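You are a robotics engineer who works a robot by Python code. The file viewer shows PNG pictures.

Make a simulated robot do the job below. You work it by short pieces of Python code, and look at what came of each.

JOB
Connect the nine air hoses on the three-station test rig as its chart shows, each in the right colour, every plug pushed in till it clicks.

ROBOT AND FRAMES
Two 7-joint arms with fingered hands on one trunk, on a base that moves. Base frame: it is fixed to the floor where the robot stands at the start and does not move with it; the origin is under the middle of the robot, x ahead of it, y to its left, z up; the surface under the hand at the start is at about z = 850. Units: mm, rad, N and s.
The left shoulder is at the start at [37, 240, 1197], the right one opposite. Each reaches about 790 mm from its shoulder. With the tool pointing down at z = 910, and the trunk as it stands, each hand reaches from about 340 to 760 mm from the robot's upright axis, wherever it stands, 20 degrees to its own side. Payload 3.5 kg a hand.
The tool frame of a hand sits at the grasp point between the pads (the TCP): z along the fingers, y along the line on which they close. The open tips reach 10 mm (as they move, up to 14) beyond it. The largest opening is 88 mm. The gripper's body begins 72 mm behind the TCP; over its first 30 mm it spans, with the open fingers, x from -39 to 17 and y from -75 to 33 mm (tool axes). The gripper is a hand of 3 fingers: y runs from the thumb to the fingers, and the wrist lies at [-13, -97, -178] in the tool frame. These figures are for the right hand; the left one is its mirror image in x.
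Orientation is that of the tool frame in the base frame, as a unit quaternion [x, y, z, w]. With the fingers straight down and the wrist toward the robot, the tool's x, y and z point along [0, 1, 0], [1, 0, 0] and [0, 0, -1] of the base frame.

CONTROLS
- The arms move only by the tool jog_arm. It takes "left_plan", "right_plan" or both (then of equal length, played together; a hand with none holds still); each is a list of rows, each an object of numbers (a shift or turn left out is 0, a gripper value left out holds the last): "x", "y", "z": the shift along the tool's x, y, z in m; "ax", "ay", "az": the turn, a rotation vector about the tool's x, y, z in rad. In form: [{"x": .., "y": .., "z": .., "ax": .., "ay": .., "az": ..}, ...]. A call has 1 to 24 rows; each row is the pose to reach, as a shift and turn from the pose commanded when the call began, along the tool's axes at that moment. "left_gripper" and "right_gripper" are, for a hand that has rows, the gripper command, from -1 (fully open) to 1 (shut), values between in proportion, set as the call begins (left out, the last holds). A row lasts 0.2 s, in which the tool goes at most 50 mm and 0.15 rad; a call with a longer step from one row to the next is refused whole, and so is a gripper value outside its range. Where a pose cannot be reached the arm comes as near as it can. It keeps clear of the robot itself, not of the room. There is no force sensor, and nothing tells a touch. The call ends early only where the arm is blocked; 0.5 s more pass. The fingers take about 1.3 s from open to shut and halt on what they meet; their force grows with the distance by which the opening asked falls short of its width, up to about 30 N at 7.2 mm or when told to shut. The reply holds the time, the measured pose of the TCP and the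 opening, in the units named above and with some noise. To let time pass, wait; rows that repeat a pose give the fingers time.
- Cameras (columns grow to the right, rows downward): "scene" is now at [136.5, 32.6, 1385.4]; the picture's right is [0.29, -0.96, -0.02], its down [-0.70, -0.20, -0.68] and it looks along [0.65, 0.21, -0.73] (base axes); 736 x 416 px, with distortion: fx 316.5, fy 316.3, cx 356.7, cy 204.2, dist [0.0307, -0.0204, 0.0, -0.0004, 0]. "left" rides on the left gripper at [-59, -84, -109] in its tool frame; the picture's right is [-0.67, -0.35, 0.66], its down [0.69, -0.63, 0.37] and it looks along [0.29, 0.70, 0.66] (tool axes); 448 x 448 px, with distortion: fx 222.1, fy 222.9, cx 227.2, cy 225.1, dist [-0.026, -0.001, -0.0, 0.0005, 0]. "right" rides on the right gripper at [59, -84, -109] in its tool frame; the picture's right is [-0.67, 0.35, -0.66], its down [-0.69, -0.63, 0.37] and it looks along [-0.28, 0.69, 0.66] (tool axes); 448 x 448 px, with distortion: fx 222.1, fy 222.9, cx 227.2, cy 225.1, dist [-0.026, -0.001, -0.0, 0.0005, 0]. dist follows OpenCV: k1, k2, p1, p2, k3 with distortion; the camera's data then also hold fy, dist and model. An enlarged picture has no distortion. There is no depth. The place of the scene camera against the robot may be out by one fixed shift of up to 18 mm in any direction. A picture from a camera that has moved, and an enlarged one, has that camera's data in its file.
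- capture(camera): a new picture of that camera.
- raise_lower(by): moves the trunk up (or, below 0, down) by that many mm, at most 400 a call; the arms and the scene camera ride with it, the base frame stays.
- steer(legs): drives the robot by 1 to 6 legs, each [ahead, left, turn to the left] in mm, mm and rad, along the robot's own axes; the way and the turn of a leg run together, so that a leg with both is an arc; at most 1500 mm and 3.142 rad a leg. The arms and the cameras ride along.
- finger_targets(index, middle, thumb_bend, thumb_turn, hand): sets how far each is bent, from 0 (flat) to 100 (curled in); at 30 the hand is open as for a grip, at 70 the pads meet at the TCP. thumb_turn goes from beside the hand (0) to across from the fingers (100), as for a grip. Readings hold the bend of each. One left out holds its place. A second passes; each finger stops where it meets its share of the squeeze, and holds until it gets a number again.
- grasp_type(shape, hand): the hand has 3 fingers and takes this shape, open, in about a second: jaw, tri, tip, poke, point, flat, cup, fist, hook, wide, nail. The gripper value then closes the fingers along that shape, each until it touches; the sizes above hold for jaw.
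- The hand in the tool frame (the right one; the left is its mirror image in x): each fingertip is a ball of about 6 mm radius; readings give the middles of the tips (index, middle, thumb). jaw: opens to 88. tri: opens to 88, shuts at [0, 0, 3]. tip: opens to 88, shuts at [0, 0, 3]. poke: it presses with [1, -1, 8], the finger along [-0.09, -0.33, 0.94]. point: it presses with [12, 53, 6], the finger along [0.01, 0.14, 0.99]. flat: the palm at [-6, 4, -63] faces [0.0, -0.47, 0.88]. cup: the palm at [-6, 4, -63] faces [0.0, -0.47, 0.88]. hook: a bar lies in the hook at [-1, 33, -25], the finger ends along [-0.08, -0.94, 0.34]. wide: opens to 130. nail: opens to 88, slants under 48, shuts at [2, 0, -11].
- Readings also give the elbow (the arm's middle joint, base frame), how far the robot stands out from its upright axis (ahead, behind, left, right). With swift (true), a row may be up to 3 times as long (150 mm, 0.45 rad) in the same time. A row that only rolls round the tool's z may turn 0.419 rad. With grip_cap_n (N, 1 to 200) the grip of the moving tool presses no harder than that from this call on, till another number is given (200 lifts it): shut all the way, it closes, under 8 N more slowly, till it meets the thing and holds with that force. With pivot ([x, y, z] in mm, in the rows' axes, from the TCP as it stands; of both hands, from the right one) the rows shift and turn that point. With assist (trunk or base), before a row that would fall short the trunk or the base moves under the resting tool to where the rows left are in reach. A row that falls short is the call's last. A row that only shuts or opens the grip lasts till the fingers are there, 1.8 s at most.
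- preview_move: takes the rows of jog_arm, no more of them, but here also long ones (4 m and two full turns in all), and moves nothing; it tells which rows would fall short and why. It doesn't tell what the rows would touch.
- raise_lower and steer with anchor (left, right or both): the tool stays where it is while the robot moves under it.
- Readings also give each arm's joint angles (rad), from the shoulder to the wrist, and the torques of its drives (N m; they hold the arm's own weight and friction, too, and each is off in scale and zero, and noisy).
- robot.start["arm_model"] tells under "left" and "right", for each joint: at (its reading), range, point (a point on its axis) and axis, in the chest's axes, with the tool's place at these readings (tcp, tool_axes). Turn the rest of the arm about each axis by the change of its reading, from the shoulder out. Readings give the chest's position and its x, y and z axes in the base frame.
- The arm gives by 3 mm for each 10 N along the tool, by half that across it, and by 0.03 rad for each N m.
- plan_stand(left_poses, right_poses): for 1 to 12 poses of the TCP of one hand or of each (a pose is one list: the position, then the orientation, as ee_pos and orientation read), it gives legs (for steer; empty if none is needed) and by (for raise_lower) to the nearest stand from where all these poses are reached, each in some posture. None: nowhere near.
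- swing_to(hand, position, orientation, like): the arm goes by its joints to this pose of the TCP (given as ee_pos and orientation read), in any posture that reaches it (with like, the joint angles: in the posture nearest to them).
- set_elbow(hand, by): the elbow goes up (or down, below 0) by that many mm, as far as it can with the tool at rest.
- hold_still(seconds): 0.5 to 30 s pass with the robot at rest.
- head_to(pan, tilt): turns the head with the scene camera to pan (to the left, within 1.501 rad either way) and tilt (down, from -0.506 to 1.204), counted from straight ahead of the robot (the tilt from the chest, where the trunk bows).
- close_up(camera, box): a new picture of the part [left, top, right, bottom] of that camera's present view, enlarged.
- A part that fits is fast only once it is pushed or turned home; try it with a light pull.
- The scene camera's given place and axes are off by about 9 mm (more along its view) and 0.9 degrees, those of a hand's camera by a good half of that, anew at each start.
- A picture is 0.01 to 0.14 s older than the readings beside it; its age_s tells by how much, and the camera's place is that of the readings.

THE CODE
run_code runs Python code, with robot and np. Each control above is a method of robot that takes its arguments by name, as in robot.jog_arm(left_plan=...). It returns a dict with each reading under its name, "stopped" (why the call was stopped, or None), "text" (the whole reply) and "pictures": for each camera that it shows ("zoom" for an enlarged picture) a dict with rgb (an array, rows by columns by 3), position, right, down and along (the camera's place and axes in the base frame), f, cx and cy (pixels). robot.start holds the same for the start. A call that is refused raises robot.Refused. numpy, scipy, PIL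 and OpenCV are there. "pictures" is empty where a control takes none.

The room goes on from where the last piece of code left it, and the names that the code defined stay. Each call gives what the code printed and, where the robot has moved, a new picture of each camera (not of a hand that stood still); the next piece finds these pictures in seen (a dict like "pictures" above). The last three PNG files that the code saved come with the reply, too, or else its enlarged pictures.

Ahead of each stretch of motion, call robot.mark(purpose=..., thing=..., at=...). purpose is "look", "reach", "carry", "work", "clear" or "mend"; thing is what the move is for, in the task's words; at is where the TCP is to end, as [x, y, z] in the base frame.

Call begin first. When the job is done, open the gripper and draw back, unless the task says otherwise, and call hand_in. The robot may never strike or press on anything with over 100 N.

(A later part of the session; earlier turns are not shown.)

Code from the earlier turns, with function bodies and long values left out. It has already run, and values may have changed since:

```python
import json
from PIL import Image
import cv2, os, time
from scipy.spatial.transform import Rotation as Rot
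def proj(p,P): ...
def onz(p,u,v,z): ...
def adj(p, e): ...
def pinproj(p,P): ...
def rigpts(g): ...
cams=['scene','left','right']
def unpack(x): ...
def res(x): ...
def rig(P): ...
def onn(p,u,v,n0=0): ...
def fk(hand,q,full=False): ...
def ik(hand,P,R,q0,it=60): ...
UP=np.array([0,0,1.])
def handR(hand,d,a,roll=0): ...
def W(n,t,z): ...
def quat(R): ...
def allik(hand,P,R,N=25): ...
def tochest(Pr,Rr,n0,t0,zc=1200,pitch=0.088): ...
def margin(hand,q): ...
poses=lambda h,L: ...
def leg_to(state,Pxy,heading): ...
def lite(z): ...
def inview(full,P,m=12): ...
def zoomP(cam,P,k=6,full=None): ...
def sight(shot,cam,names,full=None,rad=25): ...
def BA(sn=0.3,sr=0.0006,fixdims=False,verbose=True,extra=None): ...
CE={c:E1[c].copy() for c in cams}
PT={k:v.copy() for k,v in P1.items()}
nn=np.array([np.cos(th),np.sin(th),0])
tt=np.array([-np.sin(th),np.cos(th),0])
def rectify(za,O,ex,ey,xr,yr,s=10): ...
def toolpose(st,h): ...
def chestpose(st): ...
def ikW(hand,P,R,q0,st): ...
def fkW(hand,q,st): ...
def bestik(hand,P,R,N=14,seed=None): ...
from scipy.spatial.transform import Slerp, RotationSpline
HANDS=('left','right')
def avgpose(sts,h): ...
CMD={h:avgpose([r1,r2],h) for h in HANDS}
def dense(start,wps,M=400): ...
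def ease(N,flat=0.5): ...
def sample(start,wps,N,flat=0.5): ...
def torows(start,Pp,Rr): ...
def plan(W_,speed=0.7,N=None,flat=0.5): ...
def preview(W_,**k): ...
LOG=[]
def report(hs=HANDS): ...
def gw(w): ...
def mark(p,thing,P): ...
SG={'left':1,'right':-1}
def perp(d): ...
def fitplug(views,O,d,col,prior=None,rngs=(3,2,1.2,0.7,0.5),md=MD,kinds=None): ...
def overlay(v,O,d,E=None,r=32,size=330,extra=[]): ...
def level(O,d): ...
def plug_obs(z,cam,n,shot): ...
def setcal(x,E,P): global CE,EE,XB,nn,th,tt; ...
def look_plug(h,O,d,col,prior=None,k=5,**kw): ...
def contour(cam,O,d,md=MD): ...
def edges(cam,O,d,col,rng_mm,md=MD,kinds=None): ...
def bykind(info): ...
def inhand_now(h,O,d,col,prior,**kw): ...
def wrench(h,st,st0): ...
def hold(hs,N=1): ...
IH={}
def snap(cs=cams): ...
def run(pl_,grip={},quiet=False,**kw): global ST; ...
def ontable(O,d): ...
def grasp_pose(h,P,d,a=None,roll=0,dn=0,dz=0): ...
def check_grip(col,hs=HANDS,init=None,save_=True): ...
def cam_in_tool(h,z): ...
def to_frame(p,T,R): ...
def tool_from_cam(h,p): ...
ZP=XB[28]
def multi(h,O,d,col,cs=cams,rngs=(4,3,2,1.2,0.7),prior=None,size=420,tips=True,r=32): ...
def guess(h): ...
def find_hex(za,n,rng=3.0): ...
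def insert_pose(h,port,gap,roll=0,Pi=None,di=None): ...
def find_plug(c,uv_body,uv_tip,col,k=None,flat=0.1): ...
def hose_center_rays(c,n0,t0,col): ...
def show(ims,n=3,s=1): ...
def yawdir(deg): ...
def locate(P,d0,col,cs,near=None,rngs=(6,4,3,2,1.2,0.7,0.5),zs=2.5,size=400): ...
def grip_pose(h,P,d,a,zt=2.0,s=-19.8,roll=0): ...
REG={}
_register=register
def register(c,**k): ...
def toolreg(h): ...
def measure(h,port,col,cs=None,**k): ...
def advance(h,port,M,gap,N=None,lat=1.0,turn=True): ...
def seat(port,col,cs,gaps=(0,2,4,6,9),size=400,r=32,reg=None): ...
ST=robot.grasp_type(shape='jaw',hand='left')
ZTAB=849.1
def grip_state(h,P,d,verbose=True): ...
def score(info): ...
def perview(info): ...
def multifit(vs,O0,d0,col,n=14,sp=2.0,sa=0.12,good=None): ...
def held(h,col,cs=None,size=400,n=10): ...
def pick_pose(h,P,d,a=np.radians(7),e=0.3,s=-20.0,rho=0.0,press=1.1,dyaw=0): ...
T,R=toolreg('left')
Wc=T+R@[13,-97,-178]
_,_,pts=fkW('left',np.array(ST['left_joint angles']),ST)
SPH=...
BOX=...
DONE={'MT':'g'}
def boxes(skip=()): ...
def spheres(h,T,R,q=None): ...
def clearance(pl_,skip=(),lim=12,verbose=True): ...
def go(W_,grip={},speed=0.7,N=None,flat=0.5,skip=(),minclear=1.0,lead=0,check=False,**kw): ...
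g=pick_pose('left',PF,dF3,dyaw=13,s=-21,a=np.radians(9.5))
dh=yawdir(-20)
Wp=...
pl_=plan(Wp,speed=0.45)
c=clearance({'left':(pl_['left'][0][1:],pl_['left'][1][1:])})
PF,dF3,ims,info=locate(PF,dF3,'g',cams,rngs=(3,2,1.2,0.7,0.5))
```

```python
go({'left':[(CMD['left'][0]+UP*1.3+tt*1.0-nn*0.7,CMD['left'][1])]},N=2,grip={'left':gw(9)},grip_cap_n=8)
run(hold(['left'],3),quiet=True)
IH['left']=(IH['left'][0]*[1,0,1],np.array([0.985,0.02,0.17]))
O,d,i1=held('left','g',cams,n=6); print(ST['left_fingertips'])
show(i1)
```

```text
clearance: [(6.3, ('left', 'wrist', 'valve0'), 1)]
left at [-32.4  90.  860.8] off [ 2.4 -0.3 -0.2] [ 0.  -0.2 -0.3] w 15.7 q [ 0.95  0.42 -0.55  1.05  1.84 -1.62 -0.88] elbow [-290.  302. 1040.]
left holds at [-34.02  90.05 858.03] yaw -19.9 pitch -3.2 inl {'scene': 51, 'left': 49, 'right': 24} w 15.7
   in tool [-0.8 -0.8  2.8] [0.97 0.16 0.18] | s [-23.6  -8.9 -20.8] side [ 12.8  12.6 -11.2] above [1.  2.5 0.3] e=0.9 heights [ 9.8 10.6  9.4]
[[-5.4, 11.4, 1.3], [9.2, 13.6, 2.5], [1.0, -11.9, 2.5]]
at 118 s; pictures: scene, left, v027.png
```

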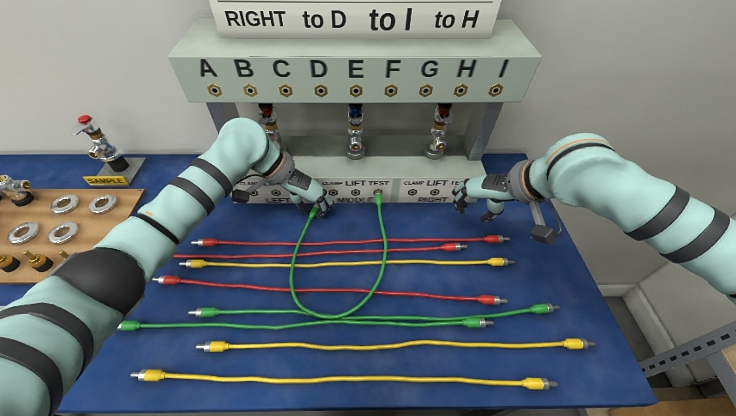

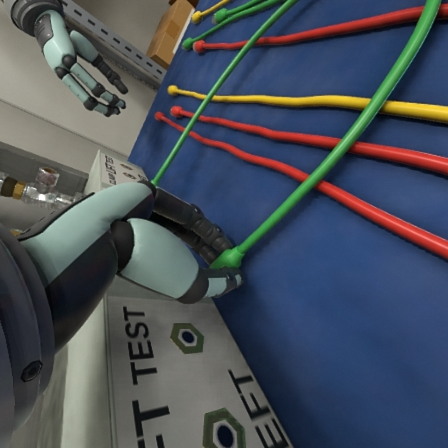

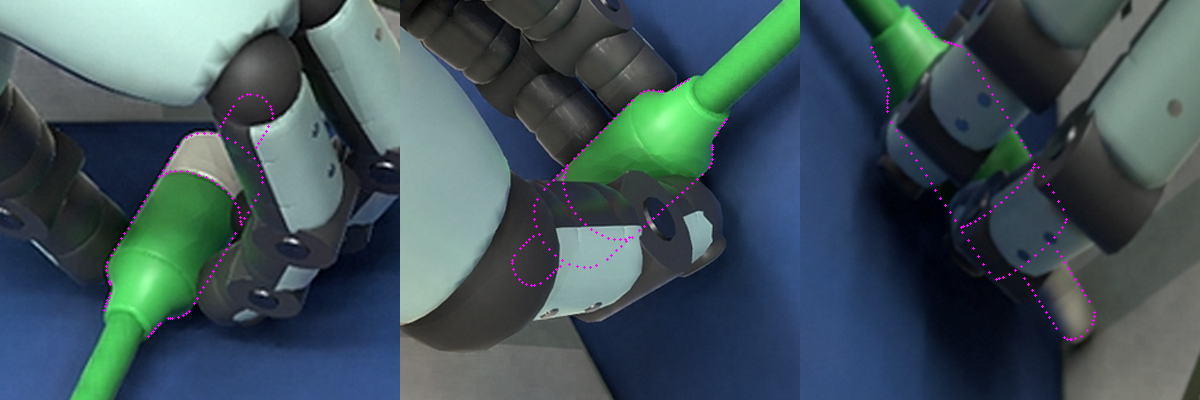

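```python
mark('carry','first green hose, to F',PT['F']-nn*21)
T0,R0=CMD['left']; R1=Rot.from_rotvec(UP*np.radians(8)).as_matrix()@R0
go({'left':[(T0-nn*12+UP*9,R0),(T0-nn*42+UP*50-tt*4,R1)]},speed=0.45)
O,d,i1=held('left','g',cams,n=6); print(ST['left_fingertips'])
show(i1)
```

```text
left at [-74.1  87.1 910.7] off [ 2.6  0.8 -0.3] [-0.2 -0.3 -0.3] w 13.2 q [ 0.86  0.56 -0.57  1.49  1.8  -1.6  -0.48] elbow [-315.  350. 1032.]
left holds at [-74.73  86.75 906.68] yaw -10.9 pitch 0.9 inl {'scene': 45, 'left': 44, 'right': 18} w 13.2
   in tool [-0.1 -1.   3.6] [0.98 0.14 0.11] | s [-24.   -9.6 -21.3] side [ 12.3  12.4 -10.9] above [0.7 1.8 1.1] e=1.1 heights [58.  59.4 58.8]
[[-4.9, 10.7, 2.6], [9.3, 12.8, 3.1], [1.0, -11.9, 2.5]]
at 120 s; pictures: scene, left, v028.png
```

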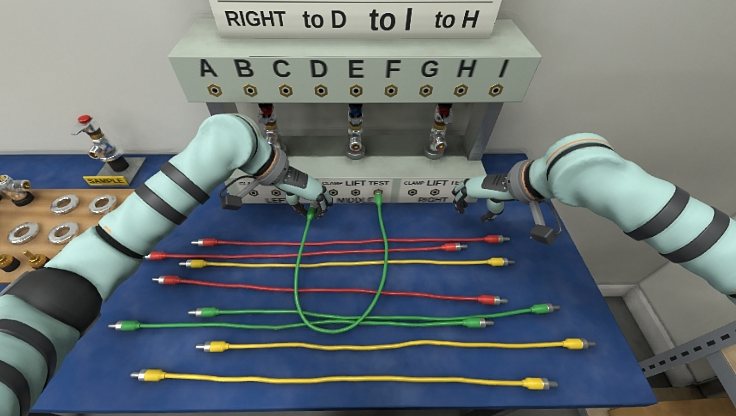

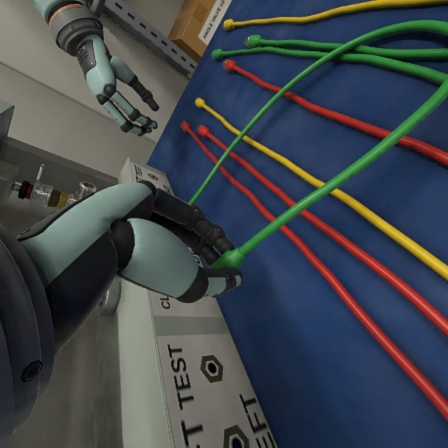

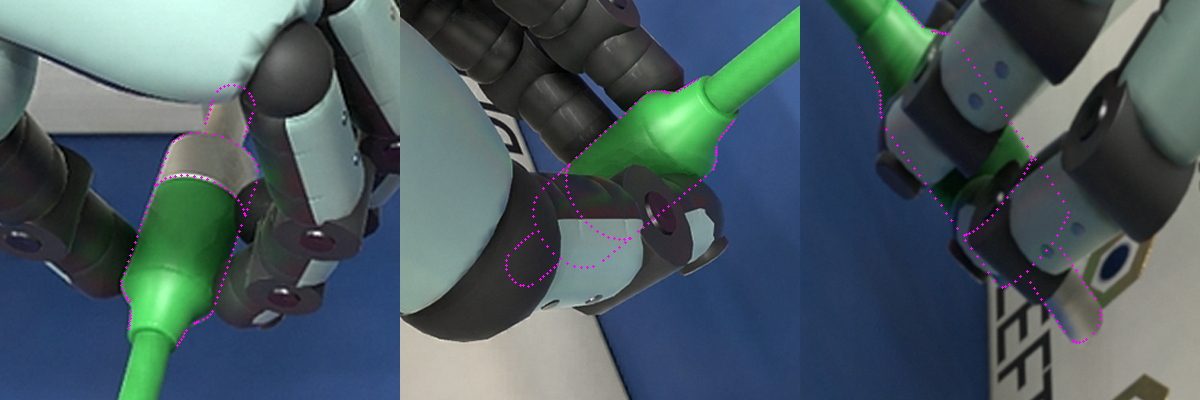

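```python
pre_=insert_pose('left','F',24)
go({'left':[(W(-78,20,1030),pre_[1])]},speed=0.55)
O,d,i1=held('left','g',cams,n=6); print(ST['left_fingertips'])
show(i1)
```

```text
left at [ -78.2   19.4 1032.2] off [-0.2 -0.6  2.2] [ 0.  -0.2 -0.2] w 11.8 q [ 1.13  0.55 -0.64  1.6   1.8  -1.66  0.05] elbow [-267.  322. 1099.]
left holds at [ -74.03   19.8  1022.79] yaw -4.7 pitch 42.6 inl {'scene': 37, 'left': 34} w 11.8
   in tool [ 2.7 -0.2  8.9] [ 0.79  0.16 -0.59] | s [-21.4  -9.9 -20.3] side [ 12.2  11.5 -11.1] above [ 8.2 -1.1  7.5] e=6.2 heights [179.1 180.  179.9]
[[-4.9, 10.7, 2.6], [9.7, 12.9, 3.4], [1.0, -11.9, 2.5]]
at 127 s; pictures: scene, left, v029.png
```

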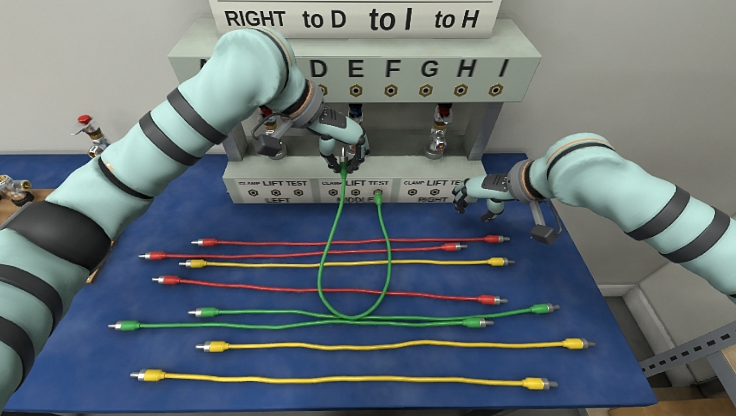

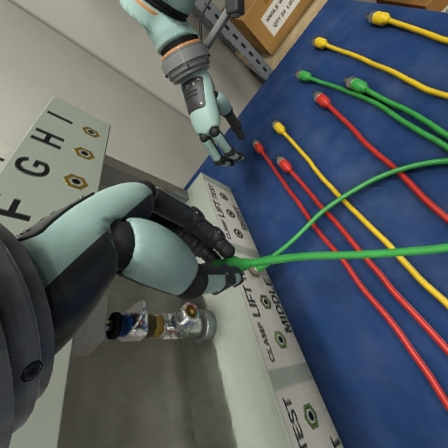

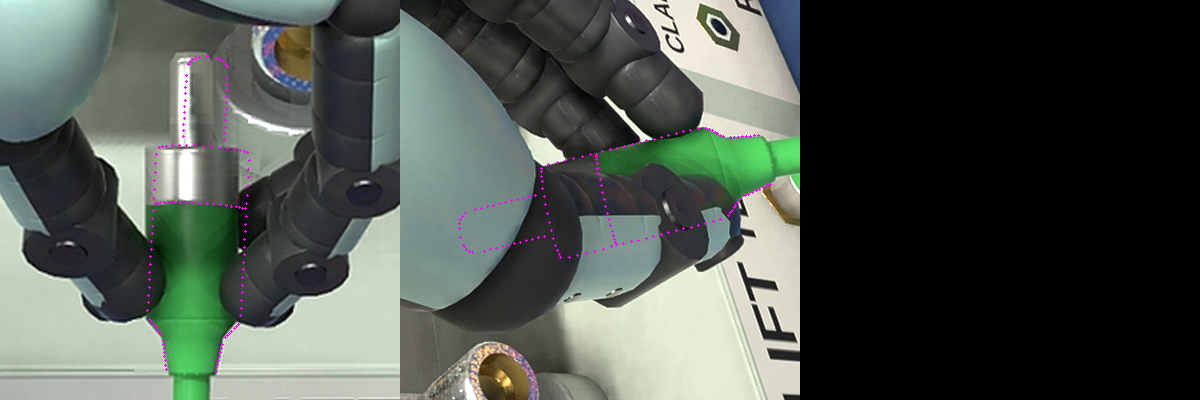

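```python
mark('mend','left plug of the first green hose: set down to grip anew',W(-82,112,868))
Rg=handR('left',yawdir(8),np.radians(8))
go({'left':[(W(-84,75,940),Slerp([0,1],Rot.from_matrix([CMD['left'][1],Rg]))(0.6).as_matrix()),(W(-82,112,868),Rg)]},speed=0.6)
print(ST['left_fingertips'])
show([zoomP(c,CMD['left'][0],k=4 if c=='left' else 6)['rgb']*1.4 for c in cams],2)
```

```text
left at [-80.8 112.7 868. ] off [1.2 0.7 0. ] [-0.  -0.2 -0.3] w 8.2 q [ 0.72  0.58 -0.54  1.55  1.61 -1.46 -0.43] elbow [-347.  364. 1011.]
[[-5.5, 10.3, 4.1], [9.7, 10.4, 2.9], [-0.1, -10.3, 3.0]]
at 129 s; pictures: scene, left, v030.png
```

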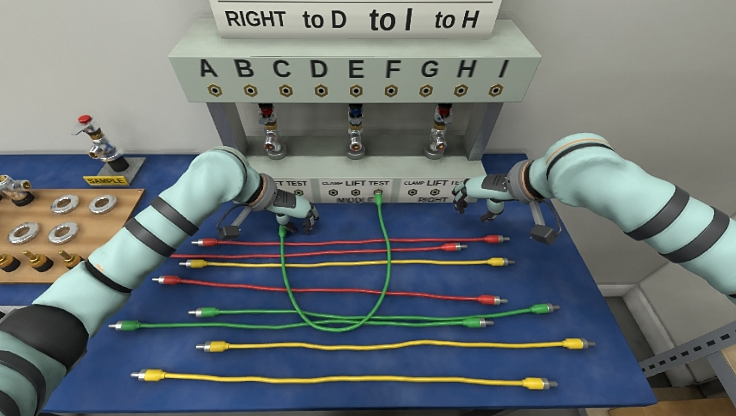

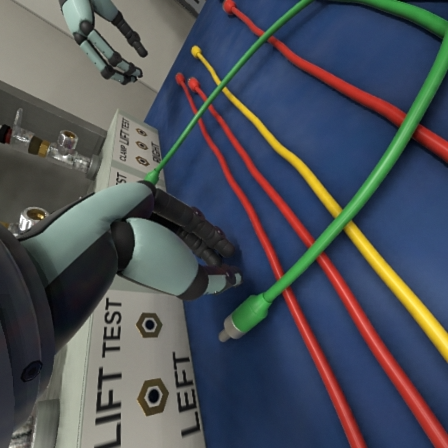

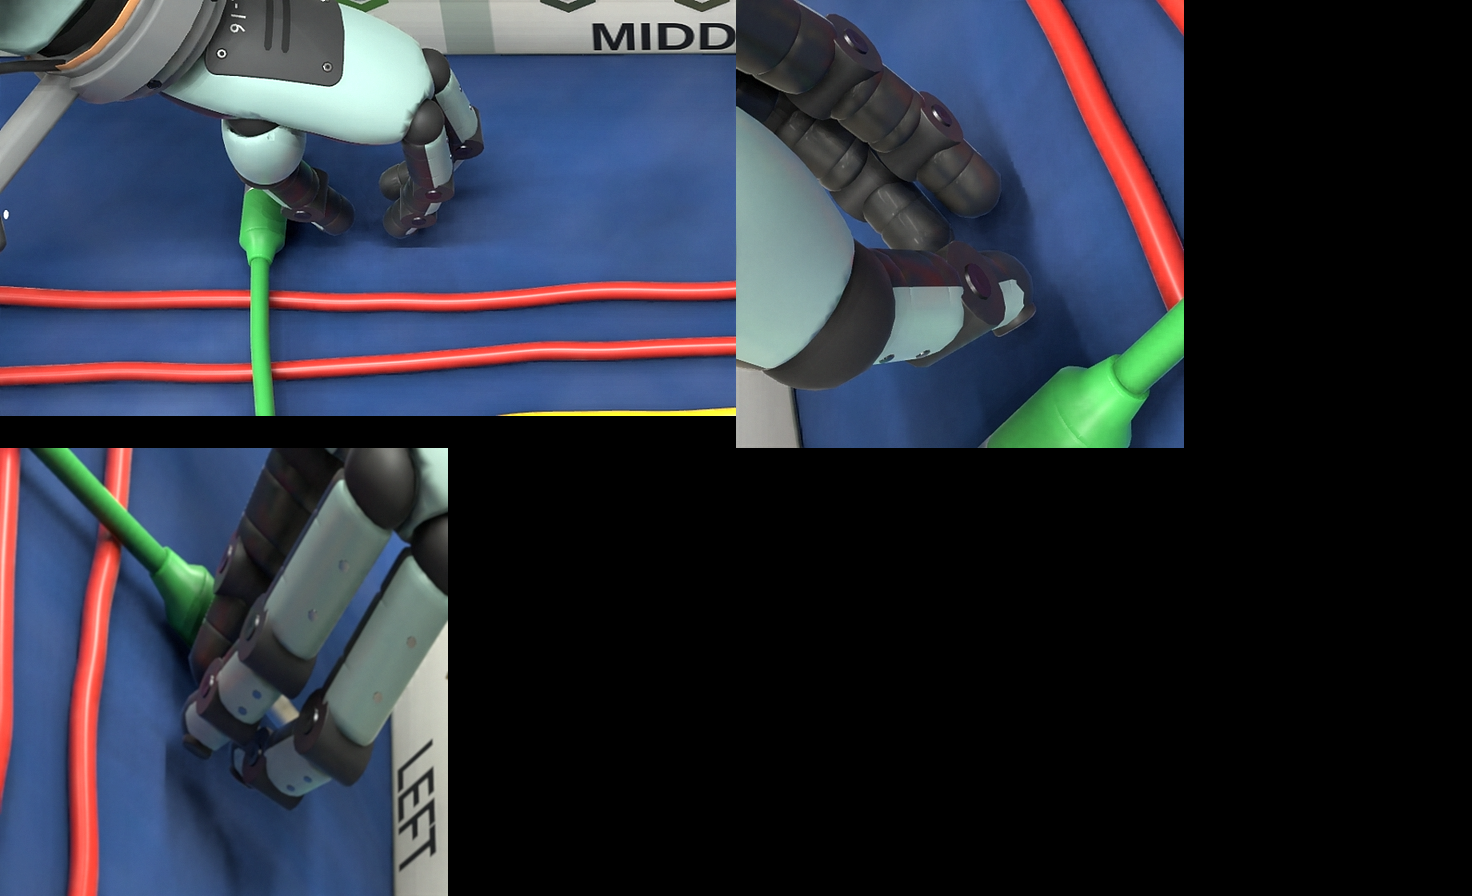

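```python
ca=adj(seen['left'],CE['left']); P=onz(ca,252,311,ZP+1); d0=onz(ca,224,338,ZP+1)-P; d0/=np.linalg.norm(d0)
PF,dF3,ims,info=locate(P,d0,'g',['left','scene'])
g=pick_pose('left',PF,dF3,a=np.radians(12),e=0.4,s=-20.0)
T0,R0=CMD['left']
go({'left':[(T0+UP*14+tt*4,R0),(g[0]+UP*25-tt*4,g[1]),g]},grip={'left':gw(27)},N=8)
PF,dF3,ims,info=locate(PF,dF3,'g',cams,rngs=(3,2,1.2,0.7,0.5)); L,side,up=grip_state('left',PF,dF3); show(ims)
```

```text
plug at [-82.71 148.85 857.87] yaw 4.5 pitch -2.4 inl 154 / 184
left at [-80.4 149.4 860.6] off [2.1 0.7 0.5] [-0.1 -0.1 -0.2] w 26.2 q [ 0.68  0.64 -0.5   1.54  1.69 -1.47 -0.58] elbow [-359.  383. 1007.]
plug at [-82.42 148.81 857.65] yaw 4.0 pitch -3.2 inl 157 / 211
   in tool [-2.2 -0.6  3.4] [0.97 0.01 0.22] | s [-22.7  -9.9 -19.5] side [ 19.3  19.6 -19.7] above [-1.9  4.   1.9] e=1.0 heights [ 6.8 11.9 10.3]
at 131 s; pictures: scene, left, v031.png
```

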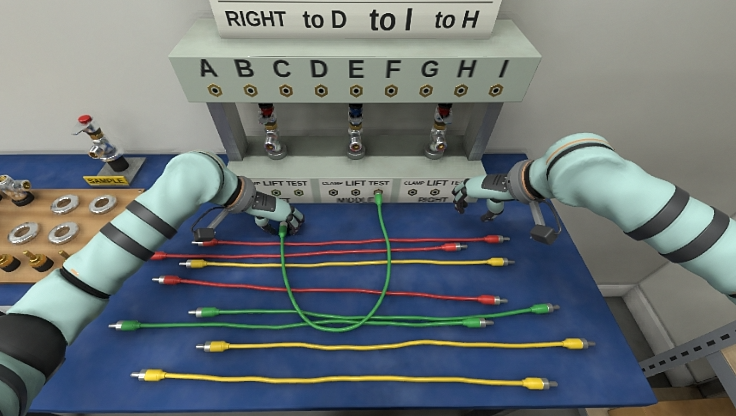

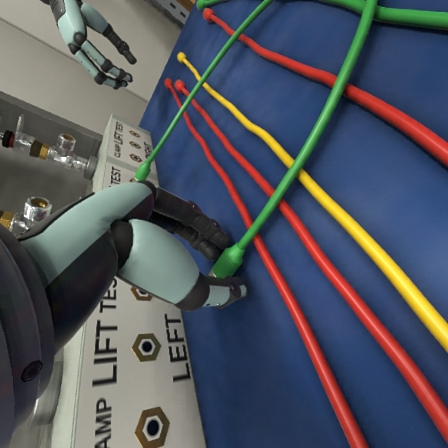

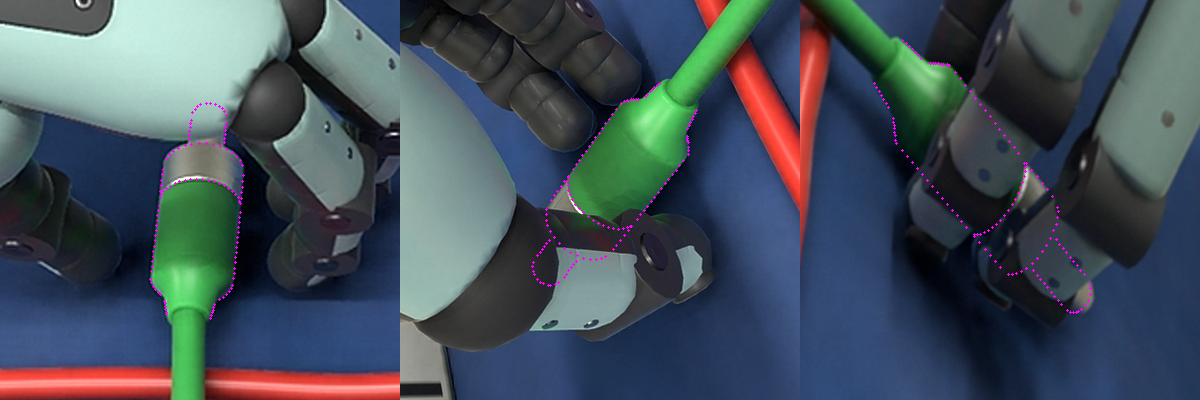

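```python
go({'left':[(CMD['left'][0]-UP*1.2-nn*0.8,CMD['left'][1])]},N=1,flat=1)
run(hold(['left'],2),grip={'left':1},grip_cap_n=17,quiet=True)
O,d,i1=held('left','g',cams,n=4); print(ST['left_fingertips'])
def plug_pose(h,P,yaw=0,pitch=0,roll=0):
    """hand pose that holds the plug's reference point at P; roll>0 takes the thumb under the plug"""
    Pi,di=IH[h]; dd=yawdir(yaw)*np.cos(np.radians(pitch))+UP*np.sin(np.radians(pitch))
    R=handR(h,dd,np.arctan2(di[2],abs(di[0])),-SG[h]*np.radians(roll))
    ax=np.cross(R@di,dd); R=Rot.from_rotvec(ax/max(np.linalg.norm(ax),1e-9)*np.arcsin(np.linalg.norm(ax))).as_matrix()@R
    return P-R@Pi,R
show(i1)
```

```text
left at [-81.7 148.5 861.5] off [ 1.6 -0.2  2.6] [-0.1 -0.3 -0.1] w 26.4 q [ 0.67  0.64 -0.5   1.54  1.69 -1.46 -0.58] elbow [-360.  386. 1010.]
left holds at [-82.31 149.21 857.68] yaw 4.4 pitch -3.5 inl {'scene': 43, 'left': 47, 'right': 23} w 10.6
   in tool [-1.  -0.9  3.1] [ 0.97 -0.    0.23] | s [-24.5 -11.3 -19.8] side [ 11.2  11.3 -10.2] above [-1.   2.6  1.4] e=0.8 heights [ 7.8 10.7  9.8]
[[-4.8, 10.3, 3.3], [8.8, 10.4, 2.7], [0.2, -11.1, 2.0]]
at 133 s; pictures: scene, left, v032.png
```

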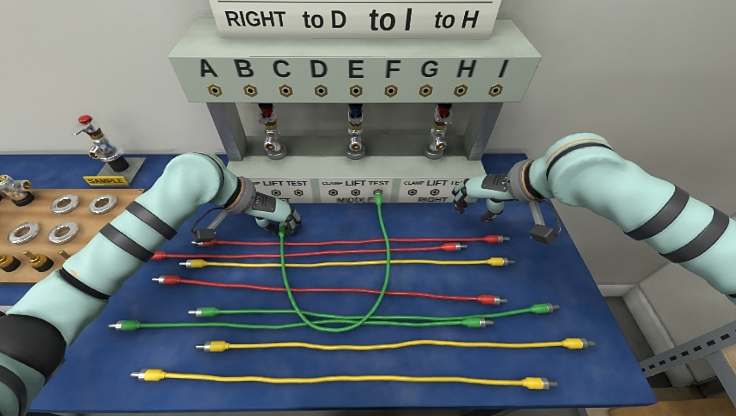

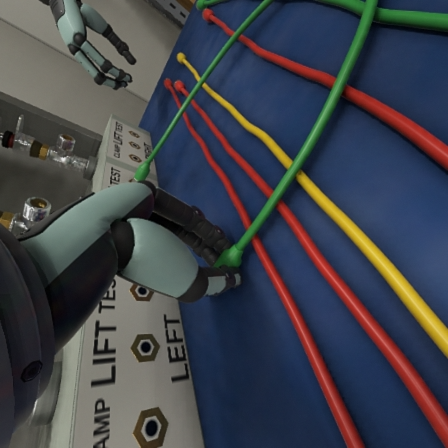

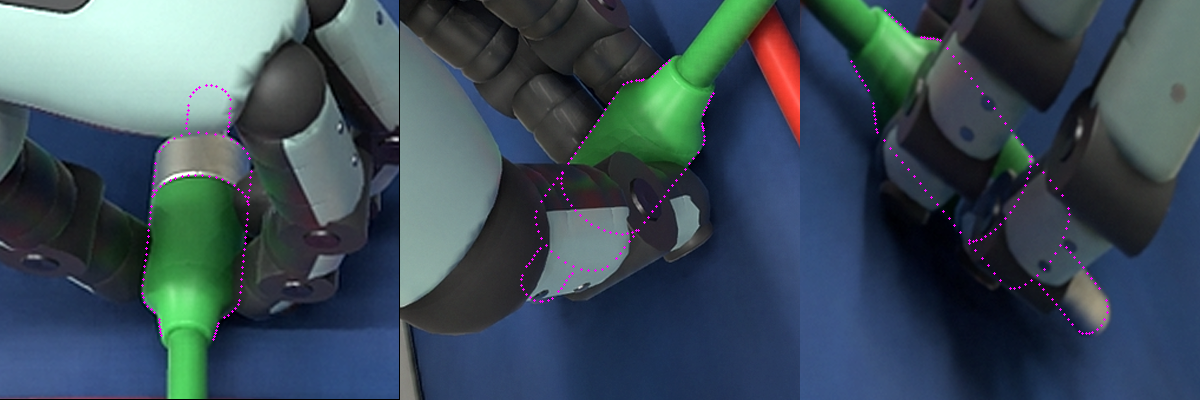

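```python
mark('carry','first green hose, to F',PT['F']-nn*21)
T0,R0=CMD['left']
Wp={'left':[(T0+UP*10,R0),plug_pose('left',W(-88,125,920),0,12,18),plug_pose('left',W(-85,40,1035),-8,25,45)]}
go(Wp,speed=0.6)
O,d,i1=held('left','g',cams,n=5); print(ST['left_fingertips']); show(i1)
```

```text
left at [ -85.4   42.  1035.5] off [ 0.3  0.2 -2.3] [ 0.1  0.  -0. ] w 11.0 q [ 0.63  0.42 -0.19  1.61  2.24 -1.36 -1.26] elbow [-361.  334.  976.]
left holds at [ -86.04   42.83 1033.72] yaw -7.3 pitch 19.9 inl {'scene': 15, 'left': 24} w 11.0
   in tool [-1.5 -2.3  1.9] [ 0.96 -0.07  0.28] | s [-24.5 -11.7 -18.5] side [12.3 13.4 -8.7] above [-2.6  1.8  0.5] e=-0.2 heights [190.  198.  179.8]
[[-4.8, 10.3, 3.3], [8.8, 10.4, 2.7], [0.2, -11.1, 2.0]]
at 141 s; pictures: scene, left, v033.png
```

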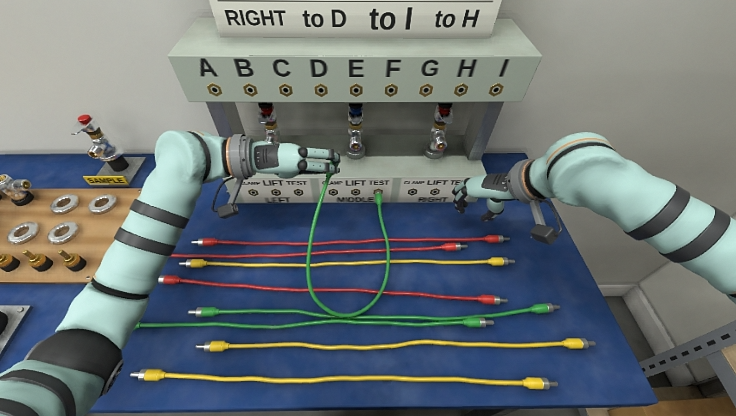

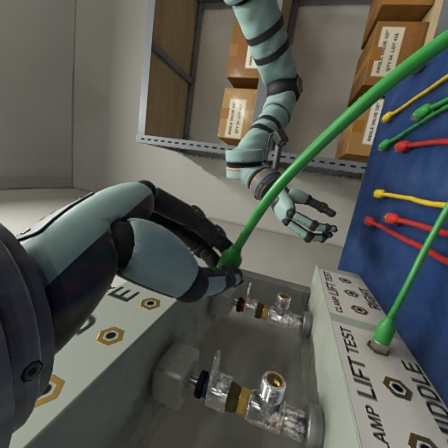

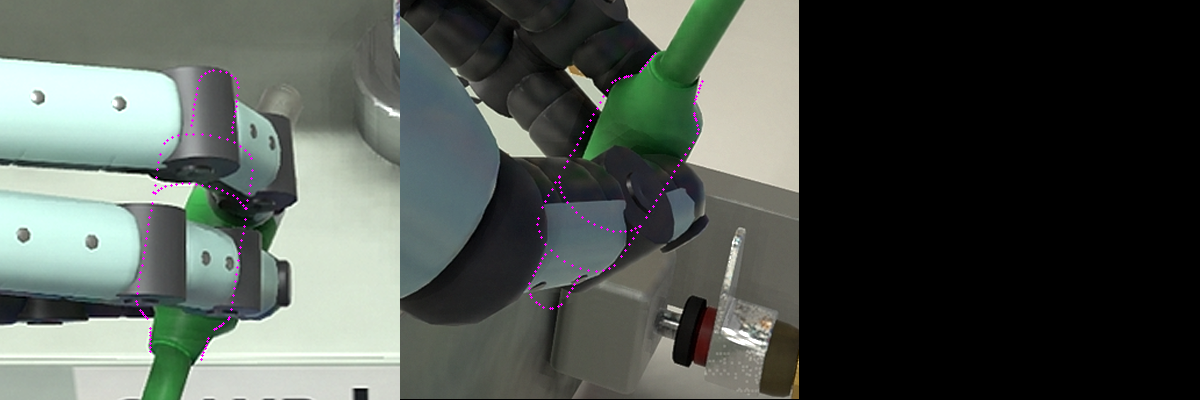

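```python
snap()
Pi,di=IH['left']; IH['left']=(np.array([-0.5,-0.8,3.]),np.array([np.cos(0.55),0,np.sin(0.55)]))
O,d,i1=held('left','g',cams,n=12); show(i1)
print(robot.capture(camera='left')['text'])
```

```text
left holds at [ -85.81   38.49 1031.14] yaw -32.0 pitch 11.2 inl {'scene': 73, 'left': 21} w 11.0
   in tool [-2.9 -1.   6.4] [0.78 0.14 0.62] | s [-22.6 -12.4 -22.5] side [ 11.5   9.2 -10.4] above [ 2.5 11.2  4.2] e=4.9 heights [189.8 197.8 179.6]
taken
at 150 s; pictures: v034.png
```

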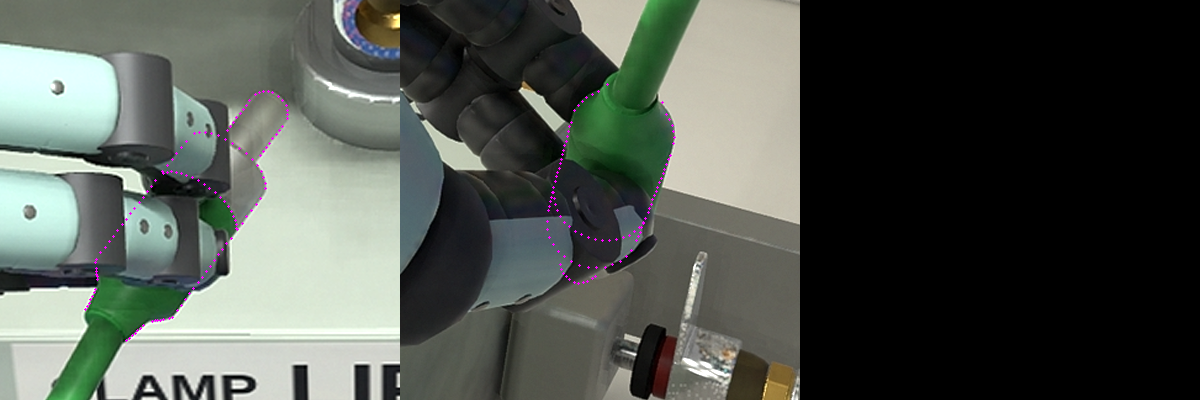

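```python
mark('mend','left plug of the first green hose: set down to grip anew',W(-80,140,866))
Rg=handR('left',yawdir(10),np.radians(8)); Sl=Slerp([0,1],Rot.from_matrix([CMD['left'][1],Rg]))
run(plan({'left':[(W(-86,100,930),Sl(0.62).as_matrix()),(W(-80,140,870),Rg)]},speed=0.9))
print(ST['left_fingertips'])
show([zoomP(c,CMD['left'][0],k=4 if c=='left' else 6)['rgb']*1.4 for c in cams],2)
```

```text
left at [-78.3 140.6 871.5] off [1.7 0.6 1.5] [0.1 0.  0.2] w 0.2 q [ 0.71  0.67 -0.56  1.57  1.65 -1.41 -0.43] elbow [-350.  388. 1021.]
[[-6.4, -1.7, 2.2], [8.5, 1.9, 3.3], [0.0, 3.2, -0.8]]
at 153 s; pictures: scene, left, v035.png
```

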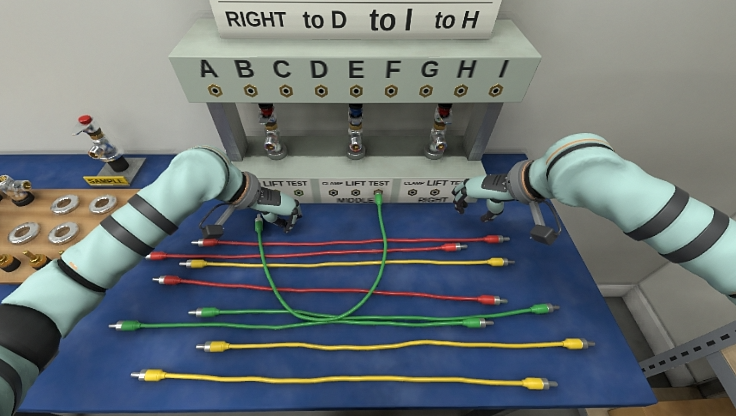

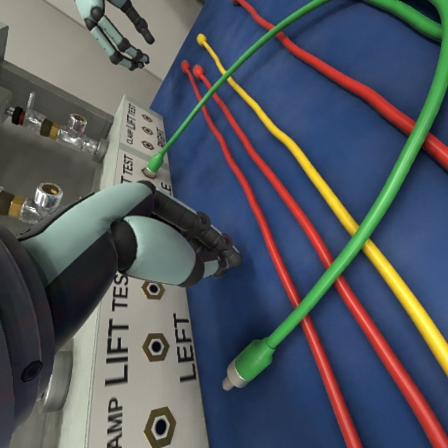

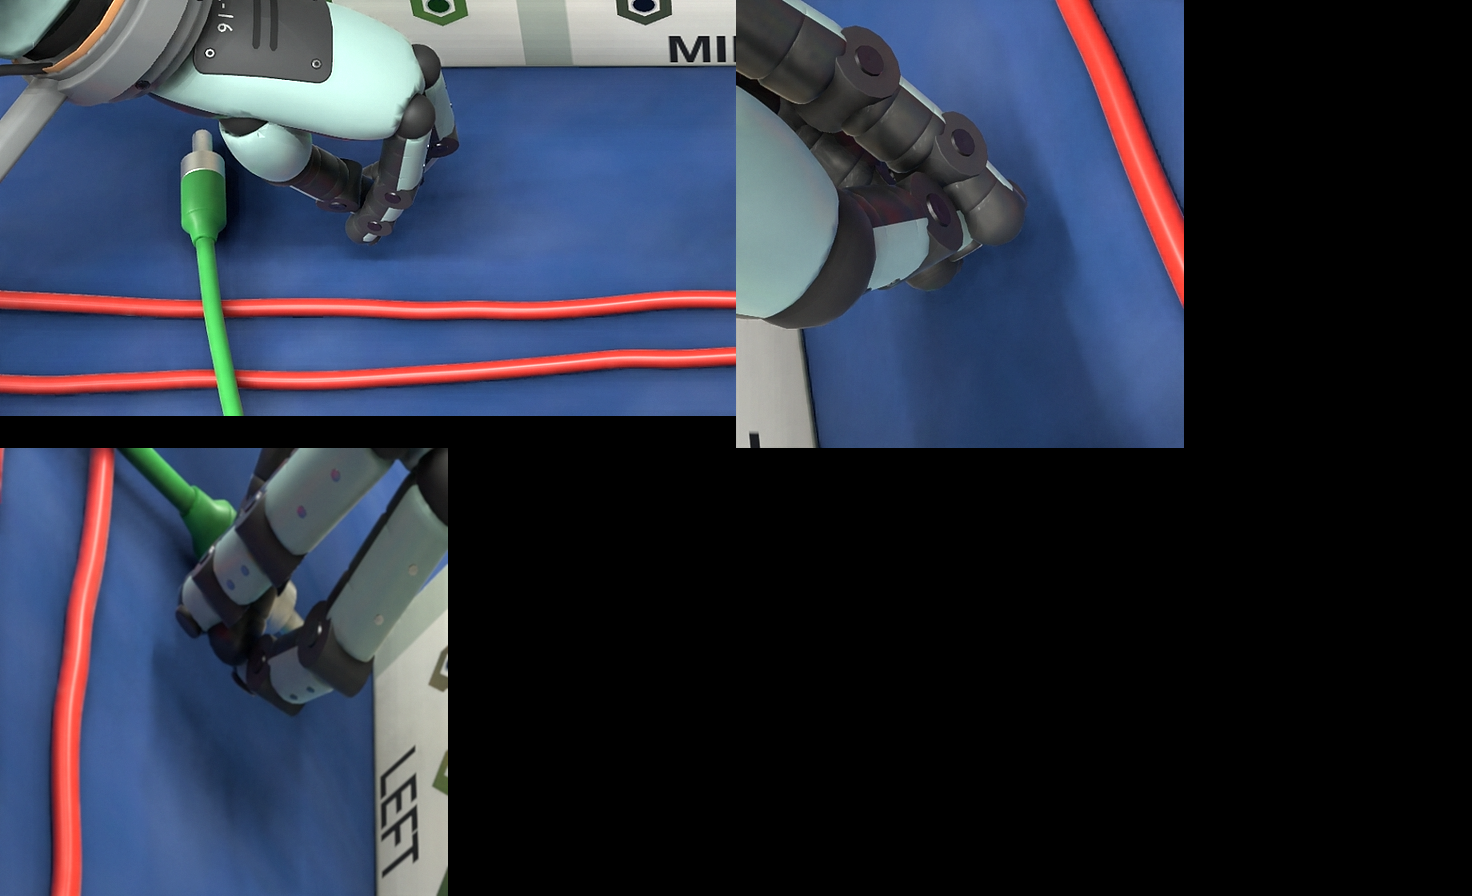

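```python
def skew(v):
    S=np.zeros(v.shape[:-1]+(3,3)); S[...,0,1]=-v[...,2];S[...,0,2]=v[...,1];S[...,1,0]=v[...,2];S[...,1,2]=-v[...,0];S[...,2,0]=-v[...,1];S[...,2,1]=v[...,0]; return S
class Rod:
    """rig coordinates, lengths in dm; EI=1. end A clamped (frame x points from plug into hose), end B is a plug that may be held or free"""
    def __init__(s,PA,RA,lam=100,L=527,N=20,mu=0.5,kt=1.0,mplug=130):
        s.N=N; s.l=np.r_[np.full(N,L/N),15.1,20.8]/100; s.w=(100/lam)**3; s.mu=mu
        s.k=np.r_[2,np.ones(N-1),2,300]/(L/N/100); s.kt=kt
        s.m=s.w*np.r_[np.full(N,L/N),mplug*0.6,mplug*0.4]/100; s.rad=np.r_[np.full(N-1,5.0),7.0,7.3,7.3]/100
        s.PA=np.array(PA)/100; s.RA=RA; s.q=Rot.identity(N+2); s.anch=None; s.hold=None; s.ring=None; s.push=[]
    def fk(s):
        Q=s.q.as_matrix(); R=s.RA; Rs=[]
        for i in range(s.N+2): R=R@Q[i]; Rs.append(R)
        Rs=np.array(Rs); return s.PA+np.r_[[np.zeros(3)],np.cumsum(Rs[:,:,0]*s.l[:,None],0)],Rs
    def relax(s,it=40,c=1.0):
        n=s.N+2; low=np.tril(np.ones((n,n)))
        for _ in range(it):
            X,Rs=s.fk(); P=X[1:]; Rp=np.r_[[s.RA],Rs[:-1]]
            F=np.zeros((n,3)); K=np.zeros((n,3,3)); F[:,2]-=s.m
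            pen=ZTAB/100+s.rad-P[:,2]; kc=150.; con=pen>0; Nf=np.where(con,kc*pen,0); F[:,2]+=Nf; K[pen>-0.01,2,2]+=kc
            pf=P[:,0]+0.03; F[:,0]-=np.where(pf>0,kc*pf,0); K[pf>0,0,0]+=kc
            if s.anch is None: s.anch=P[:,:2].copy()
            dx=P[:,:2]-s.anch; ft=25*dx; mag=np.linalg.norm(ft,axis=1)+1e-12; sc=np.minimum(1,s.mu*np.minimum(Nf,4*s.m+0.6*s.w)/mag)
            s.anch=P[:,:2]-dx*sc[:,None]; F[:,:2]-=ft*sc[:,None]; K[con,0,0]+=25*sc[con]**8;K[con,1,1]+=25*sc[con]**8
            Tq=np.zeros(3); s.Fh=np.zeros(3)
            if s.hold is not None:
                Pt,Rt=s.hold; s.Fh=600*(np.array(Pt)/100-P[s.N]); F[s.N]+=s.Fh; K[s.N]+=600*np.eye(3)
                if Rt is not None:
                    e=Rot.from_matrix(Rt@Rs[s.N].T).as_rotvec(); Tq=300*e
            if s.ring is not None:
                j,Pr,ax=s.ring; Mx=np.eye(3)-np.outer(ax,ax); F[j]+=200*Mx@(np.array(Pr)/100-P[j]); K[j]+=200*Mx
            J=-skew(P[:,None,:]-X[None,:-1,:])*low[:,:,None,None]; J=J.transpose(0,2,1,3).reshape(n,3,3*n)
            g=np.einsum('iak,ia->k',J,F).reshape(n,3); g[:s.N+1]+=Tq
            rv=s.q.as_rotvec()*[s.kt,1,1]; g-=np.einsum('iab,ib->ia',Rp,rv)*s.k[:,None]
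            H=J.reshape(3*n,3*n).T@(K@J).reshape(3*n,3*n)+np.diag(np.repeat(s.k+c,3))+0.5*c*J.reshape(3*n,3*n).T@J.reshape(3*n,3*n)*0.15
            if s.hold is not None and s.hold[1] is not None:
                E_=np.tile(np.eye(3),n); E_[:,3*(s.N+1):]=0; H+=300*E_.T@E_
            dq=np.linalg.solve(H,g.ravel()).reshape(n,3); mx=np.abs(np.cumsum(dq,0)).max()
            if mx>0.08: dq*=0.08/mx
            s.q=Rot.from_rotvec(np.einsum('iba,ib->ia',Rp,dq))*s.q; s.Tq=Tq
            if mx<2e-4: break
        s.X,s.Rs=s.fk(); return mx
    def plug(s): return s.X[s.N+1]*100,s.Rs[s.N]
    def moveto(s,P,R,steps=10,it=25):
        s.X,s.Rs=s.fk(); P0,R0=s.plug()
        for u in np.linspace(0,1,steps+1)[1:]:
            s.hold=(P0+(np.array(P)-P0)*u,None if R is None else Slerp([0,1],Rot.from_matrix([R0,R]))(u).as_matrix()); s.relax(it)
        s.relax(120)
    def load(s):
        """moment of the hose on the held plug in units of EI per metre, as (nose-left, nose-up, twist)"""
        M=-s.Tq*10; d=s.Rs[s.N][:,0]; lf=np.cross([0,0,1.],d); lf/=np.linalg.norm(lf); up=np.cross(d,lf)
        return np.array([M@up,-M@lf,M@d])
def Rz(deg): return Rot.from_euler('z',deg,degrees=True).as_matrix()
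def Rplug(yaw,pitch=0,roll=0): return Rot.from_euler('ZYX',[yaw,-pitch,roll],degrees=True).as_matrix()
def urod(port,side,**k):
    c=rig(PT[port]); r_=Rod([-36,c[1],c[2]],Rz(180),**k)
    rv=np.zeros((r_.N+2,3)); rv[4:r_.N-3,2]=-side*np.pi/(r_.N-7); r_.q=Rot.from_rotvec(rv); return r_
def drawrod(r_,cam,img,colr=(255,0,255)):
    Xw=np.array([W(*p) for p in r_.X*100]); uv=proj(cam,Xw)
    for u in uv: cv2.circle(img,(int(round(u[0]*2)),int(round(u[1]*2))),2,colr,-1)
import glob
fs=sorted(glob.glob('pics/*_scene*')); print(len(fs),fs[-14:])
t0=time.time()
for lam in (70,100,130):
    r_=urod('MT',1,lam=lam); r_.moveto([-82,149,858],Rplug(4,-3)); a0=r_.load()
    r_.moveto([-88,125,920],Rplug(0,0)); a1=r_.load(); r_.moveto([-78,20,1023],Rplug(0,0)); a2=r_.load()
    import copy; r2_=copy.deepcopy(r_); r2_.moveto([-44,-55,1121],Rplug(0,0)); a3=r2_.load()
    r3_=copy.deepcopy(r_); r3_.moveto([-76,20,1025],Rplug(-4,42)); a4=r3_.load()
    print(lam,a0,a1,a2,'top',a3,'pivoted',a4,'belly',(r3_.X[:,0].min()*100).round(),round(time.time()-t0))
```

```text
196 ['pics/894_scene.json', 'pics/894_scene.png', 'pics/933_scene.json', 'pics/933_scene.png', 'pics/935_scene.json', 'pics/935_scene.png', 'pics/960_scene.json', 'pics/960_scene.png', 'pics/962_scene.json', 'pics/962_scene.png', 'pics/989_scene.json', 'pics/989_scene.png', 'pics/991_scene.json', 'pics/991_scene.png']
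70 [-14.53   7.37  -0.14] [-13.6   20.19   0.41] [-14.89  32.83   1.46] top [-10.65  40.69   2.97] pivoted [-11.95  17.34   0.19] belly -244.0 2
100 [-8.39  5.8  -1.55] [-6.61  9.3  -0.32] [-1.7  17.84  1.82] top [-3.73 27.47  2.49] pivoted [-8.41  9.62  0.14] belly -254.0 5
130 [-0.52  4.82 -1.55] [ 0.02  6.17 -0.73] [-0.13 12.44 -0.54] top [-3.   10.54  5.64] pivoted [-5.28  2.02  2.18] belly -259.0 8
at 153 s; pictures: none, as the robot has not moved
```

```python
def loadpic(f):
    j=json.load(open(f)); p={k:(np.array(v) if isinstance(v,list) else v) for k,v in j.items()}; p['rgb']=np.array(Image.open(f[:-5]+'.png').convert('RGB')); return p
js=sorted(glob.glob('pics/*_left.json'),key=lambda f:int(os.path.basename(f).split('_')[0]))
def findshot(Prig):
    out=[]
    for f in js:
        j=json.load(open(f)); p={k:np.array(v) for k,v in j.items() if k in('position','right','down','along')}
        if np.linalg.norm(rig(tool_from_cam('left',p)[0])-Prig)<4: out.append(int(os.path.basename(f).split('_')[0]))
    return out
def getshot(i):
    S={}
    for c in cams:
        fs=sorted(glob.glob('pics/*_%s.json'%c),key=lambda f:abs(int(os.path.basename(f).split('_')[0])-i)); S[c]=adj(loadpic(fs[0]),CE[c])
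    return S
i_piv=findshot([-78.2,19.4,1032.2]); i_rol=findshot([-85.4,42,1035.5]); print(i_piv,i_rol)
SP=getshot(i_piv[0]); SR=getshot(i_rol[-1])
ims={k:[cv2.resize(S[c]['rgb'],None,fx=2,fy=2) for c in cams] for k,S in (('p',SP),('r',SR))}
for lam,colr in ((75,(255,0,255)),(105,(255,255,0)),(150,(0,255,255))):
    r_=urod('MT',1,lam=lam); r_.moveto([-82,149,858],Rplug(4,-3),it=40); base=copy.deepcopy(r_)
    r_.moveto([-78,60,940],Rplug(-5,20),it=40); r_.moveto([-76,20,1027],Rplug(0,42),it=40); r_.relax(400); print(lam,'pivot',r_.load(),r_.relax(1))
    for c,im in zip(cams,ims['p']): drawrod(r_,SP[c],im,colr)
    r_=base; r_.moveto([-88,125,920],Rplug(0,12,-18),it=40); r_.moveto([-86,38.5,1031],Rplug(-32,11,-50),it=40); r_.relax(400); print(lam,'rolled',r_.load())
    for c,im in zip(cams,ims['r']): drawrod(r_,SR[c],im,colr)
show([ims['p'][0][200:720,450:950],cv2.resize(ims['p'][1],(520,520)),cv2.resize(ims['p'][2],(520,520)),ims['r'][0][200:720,450:950],cv2.resize(ims['r'][1],(520,520)),cv2.resize(ims['r'][2],(520,520))],3)
```

```text
[1265, 1283] [1372, 1388, 1390, 1406]
75 pivot [ -6.32  25.4  -13.51] 0.35874671682929093
75 rolled [ 0.34 30.04  3.6 ]
105 pivot [-6.09  7.71  0.42] 0.22178365145618956
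105 rolled [ 7.14 16.21  4.43]
150 pivot [-6.87 -0.95  2.46] 0.07989218220950756
150 rolled [1.37 8.68 3.81]
at 153 s; pictures: v036.png
```

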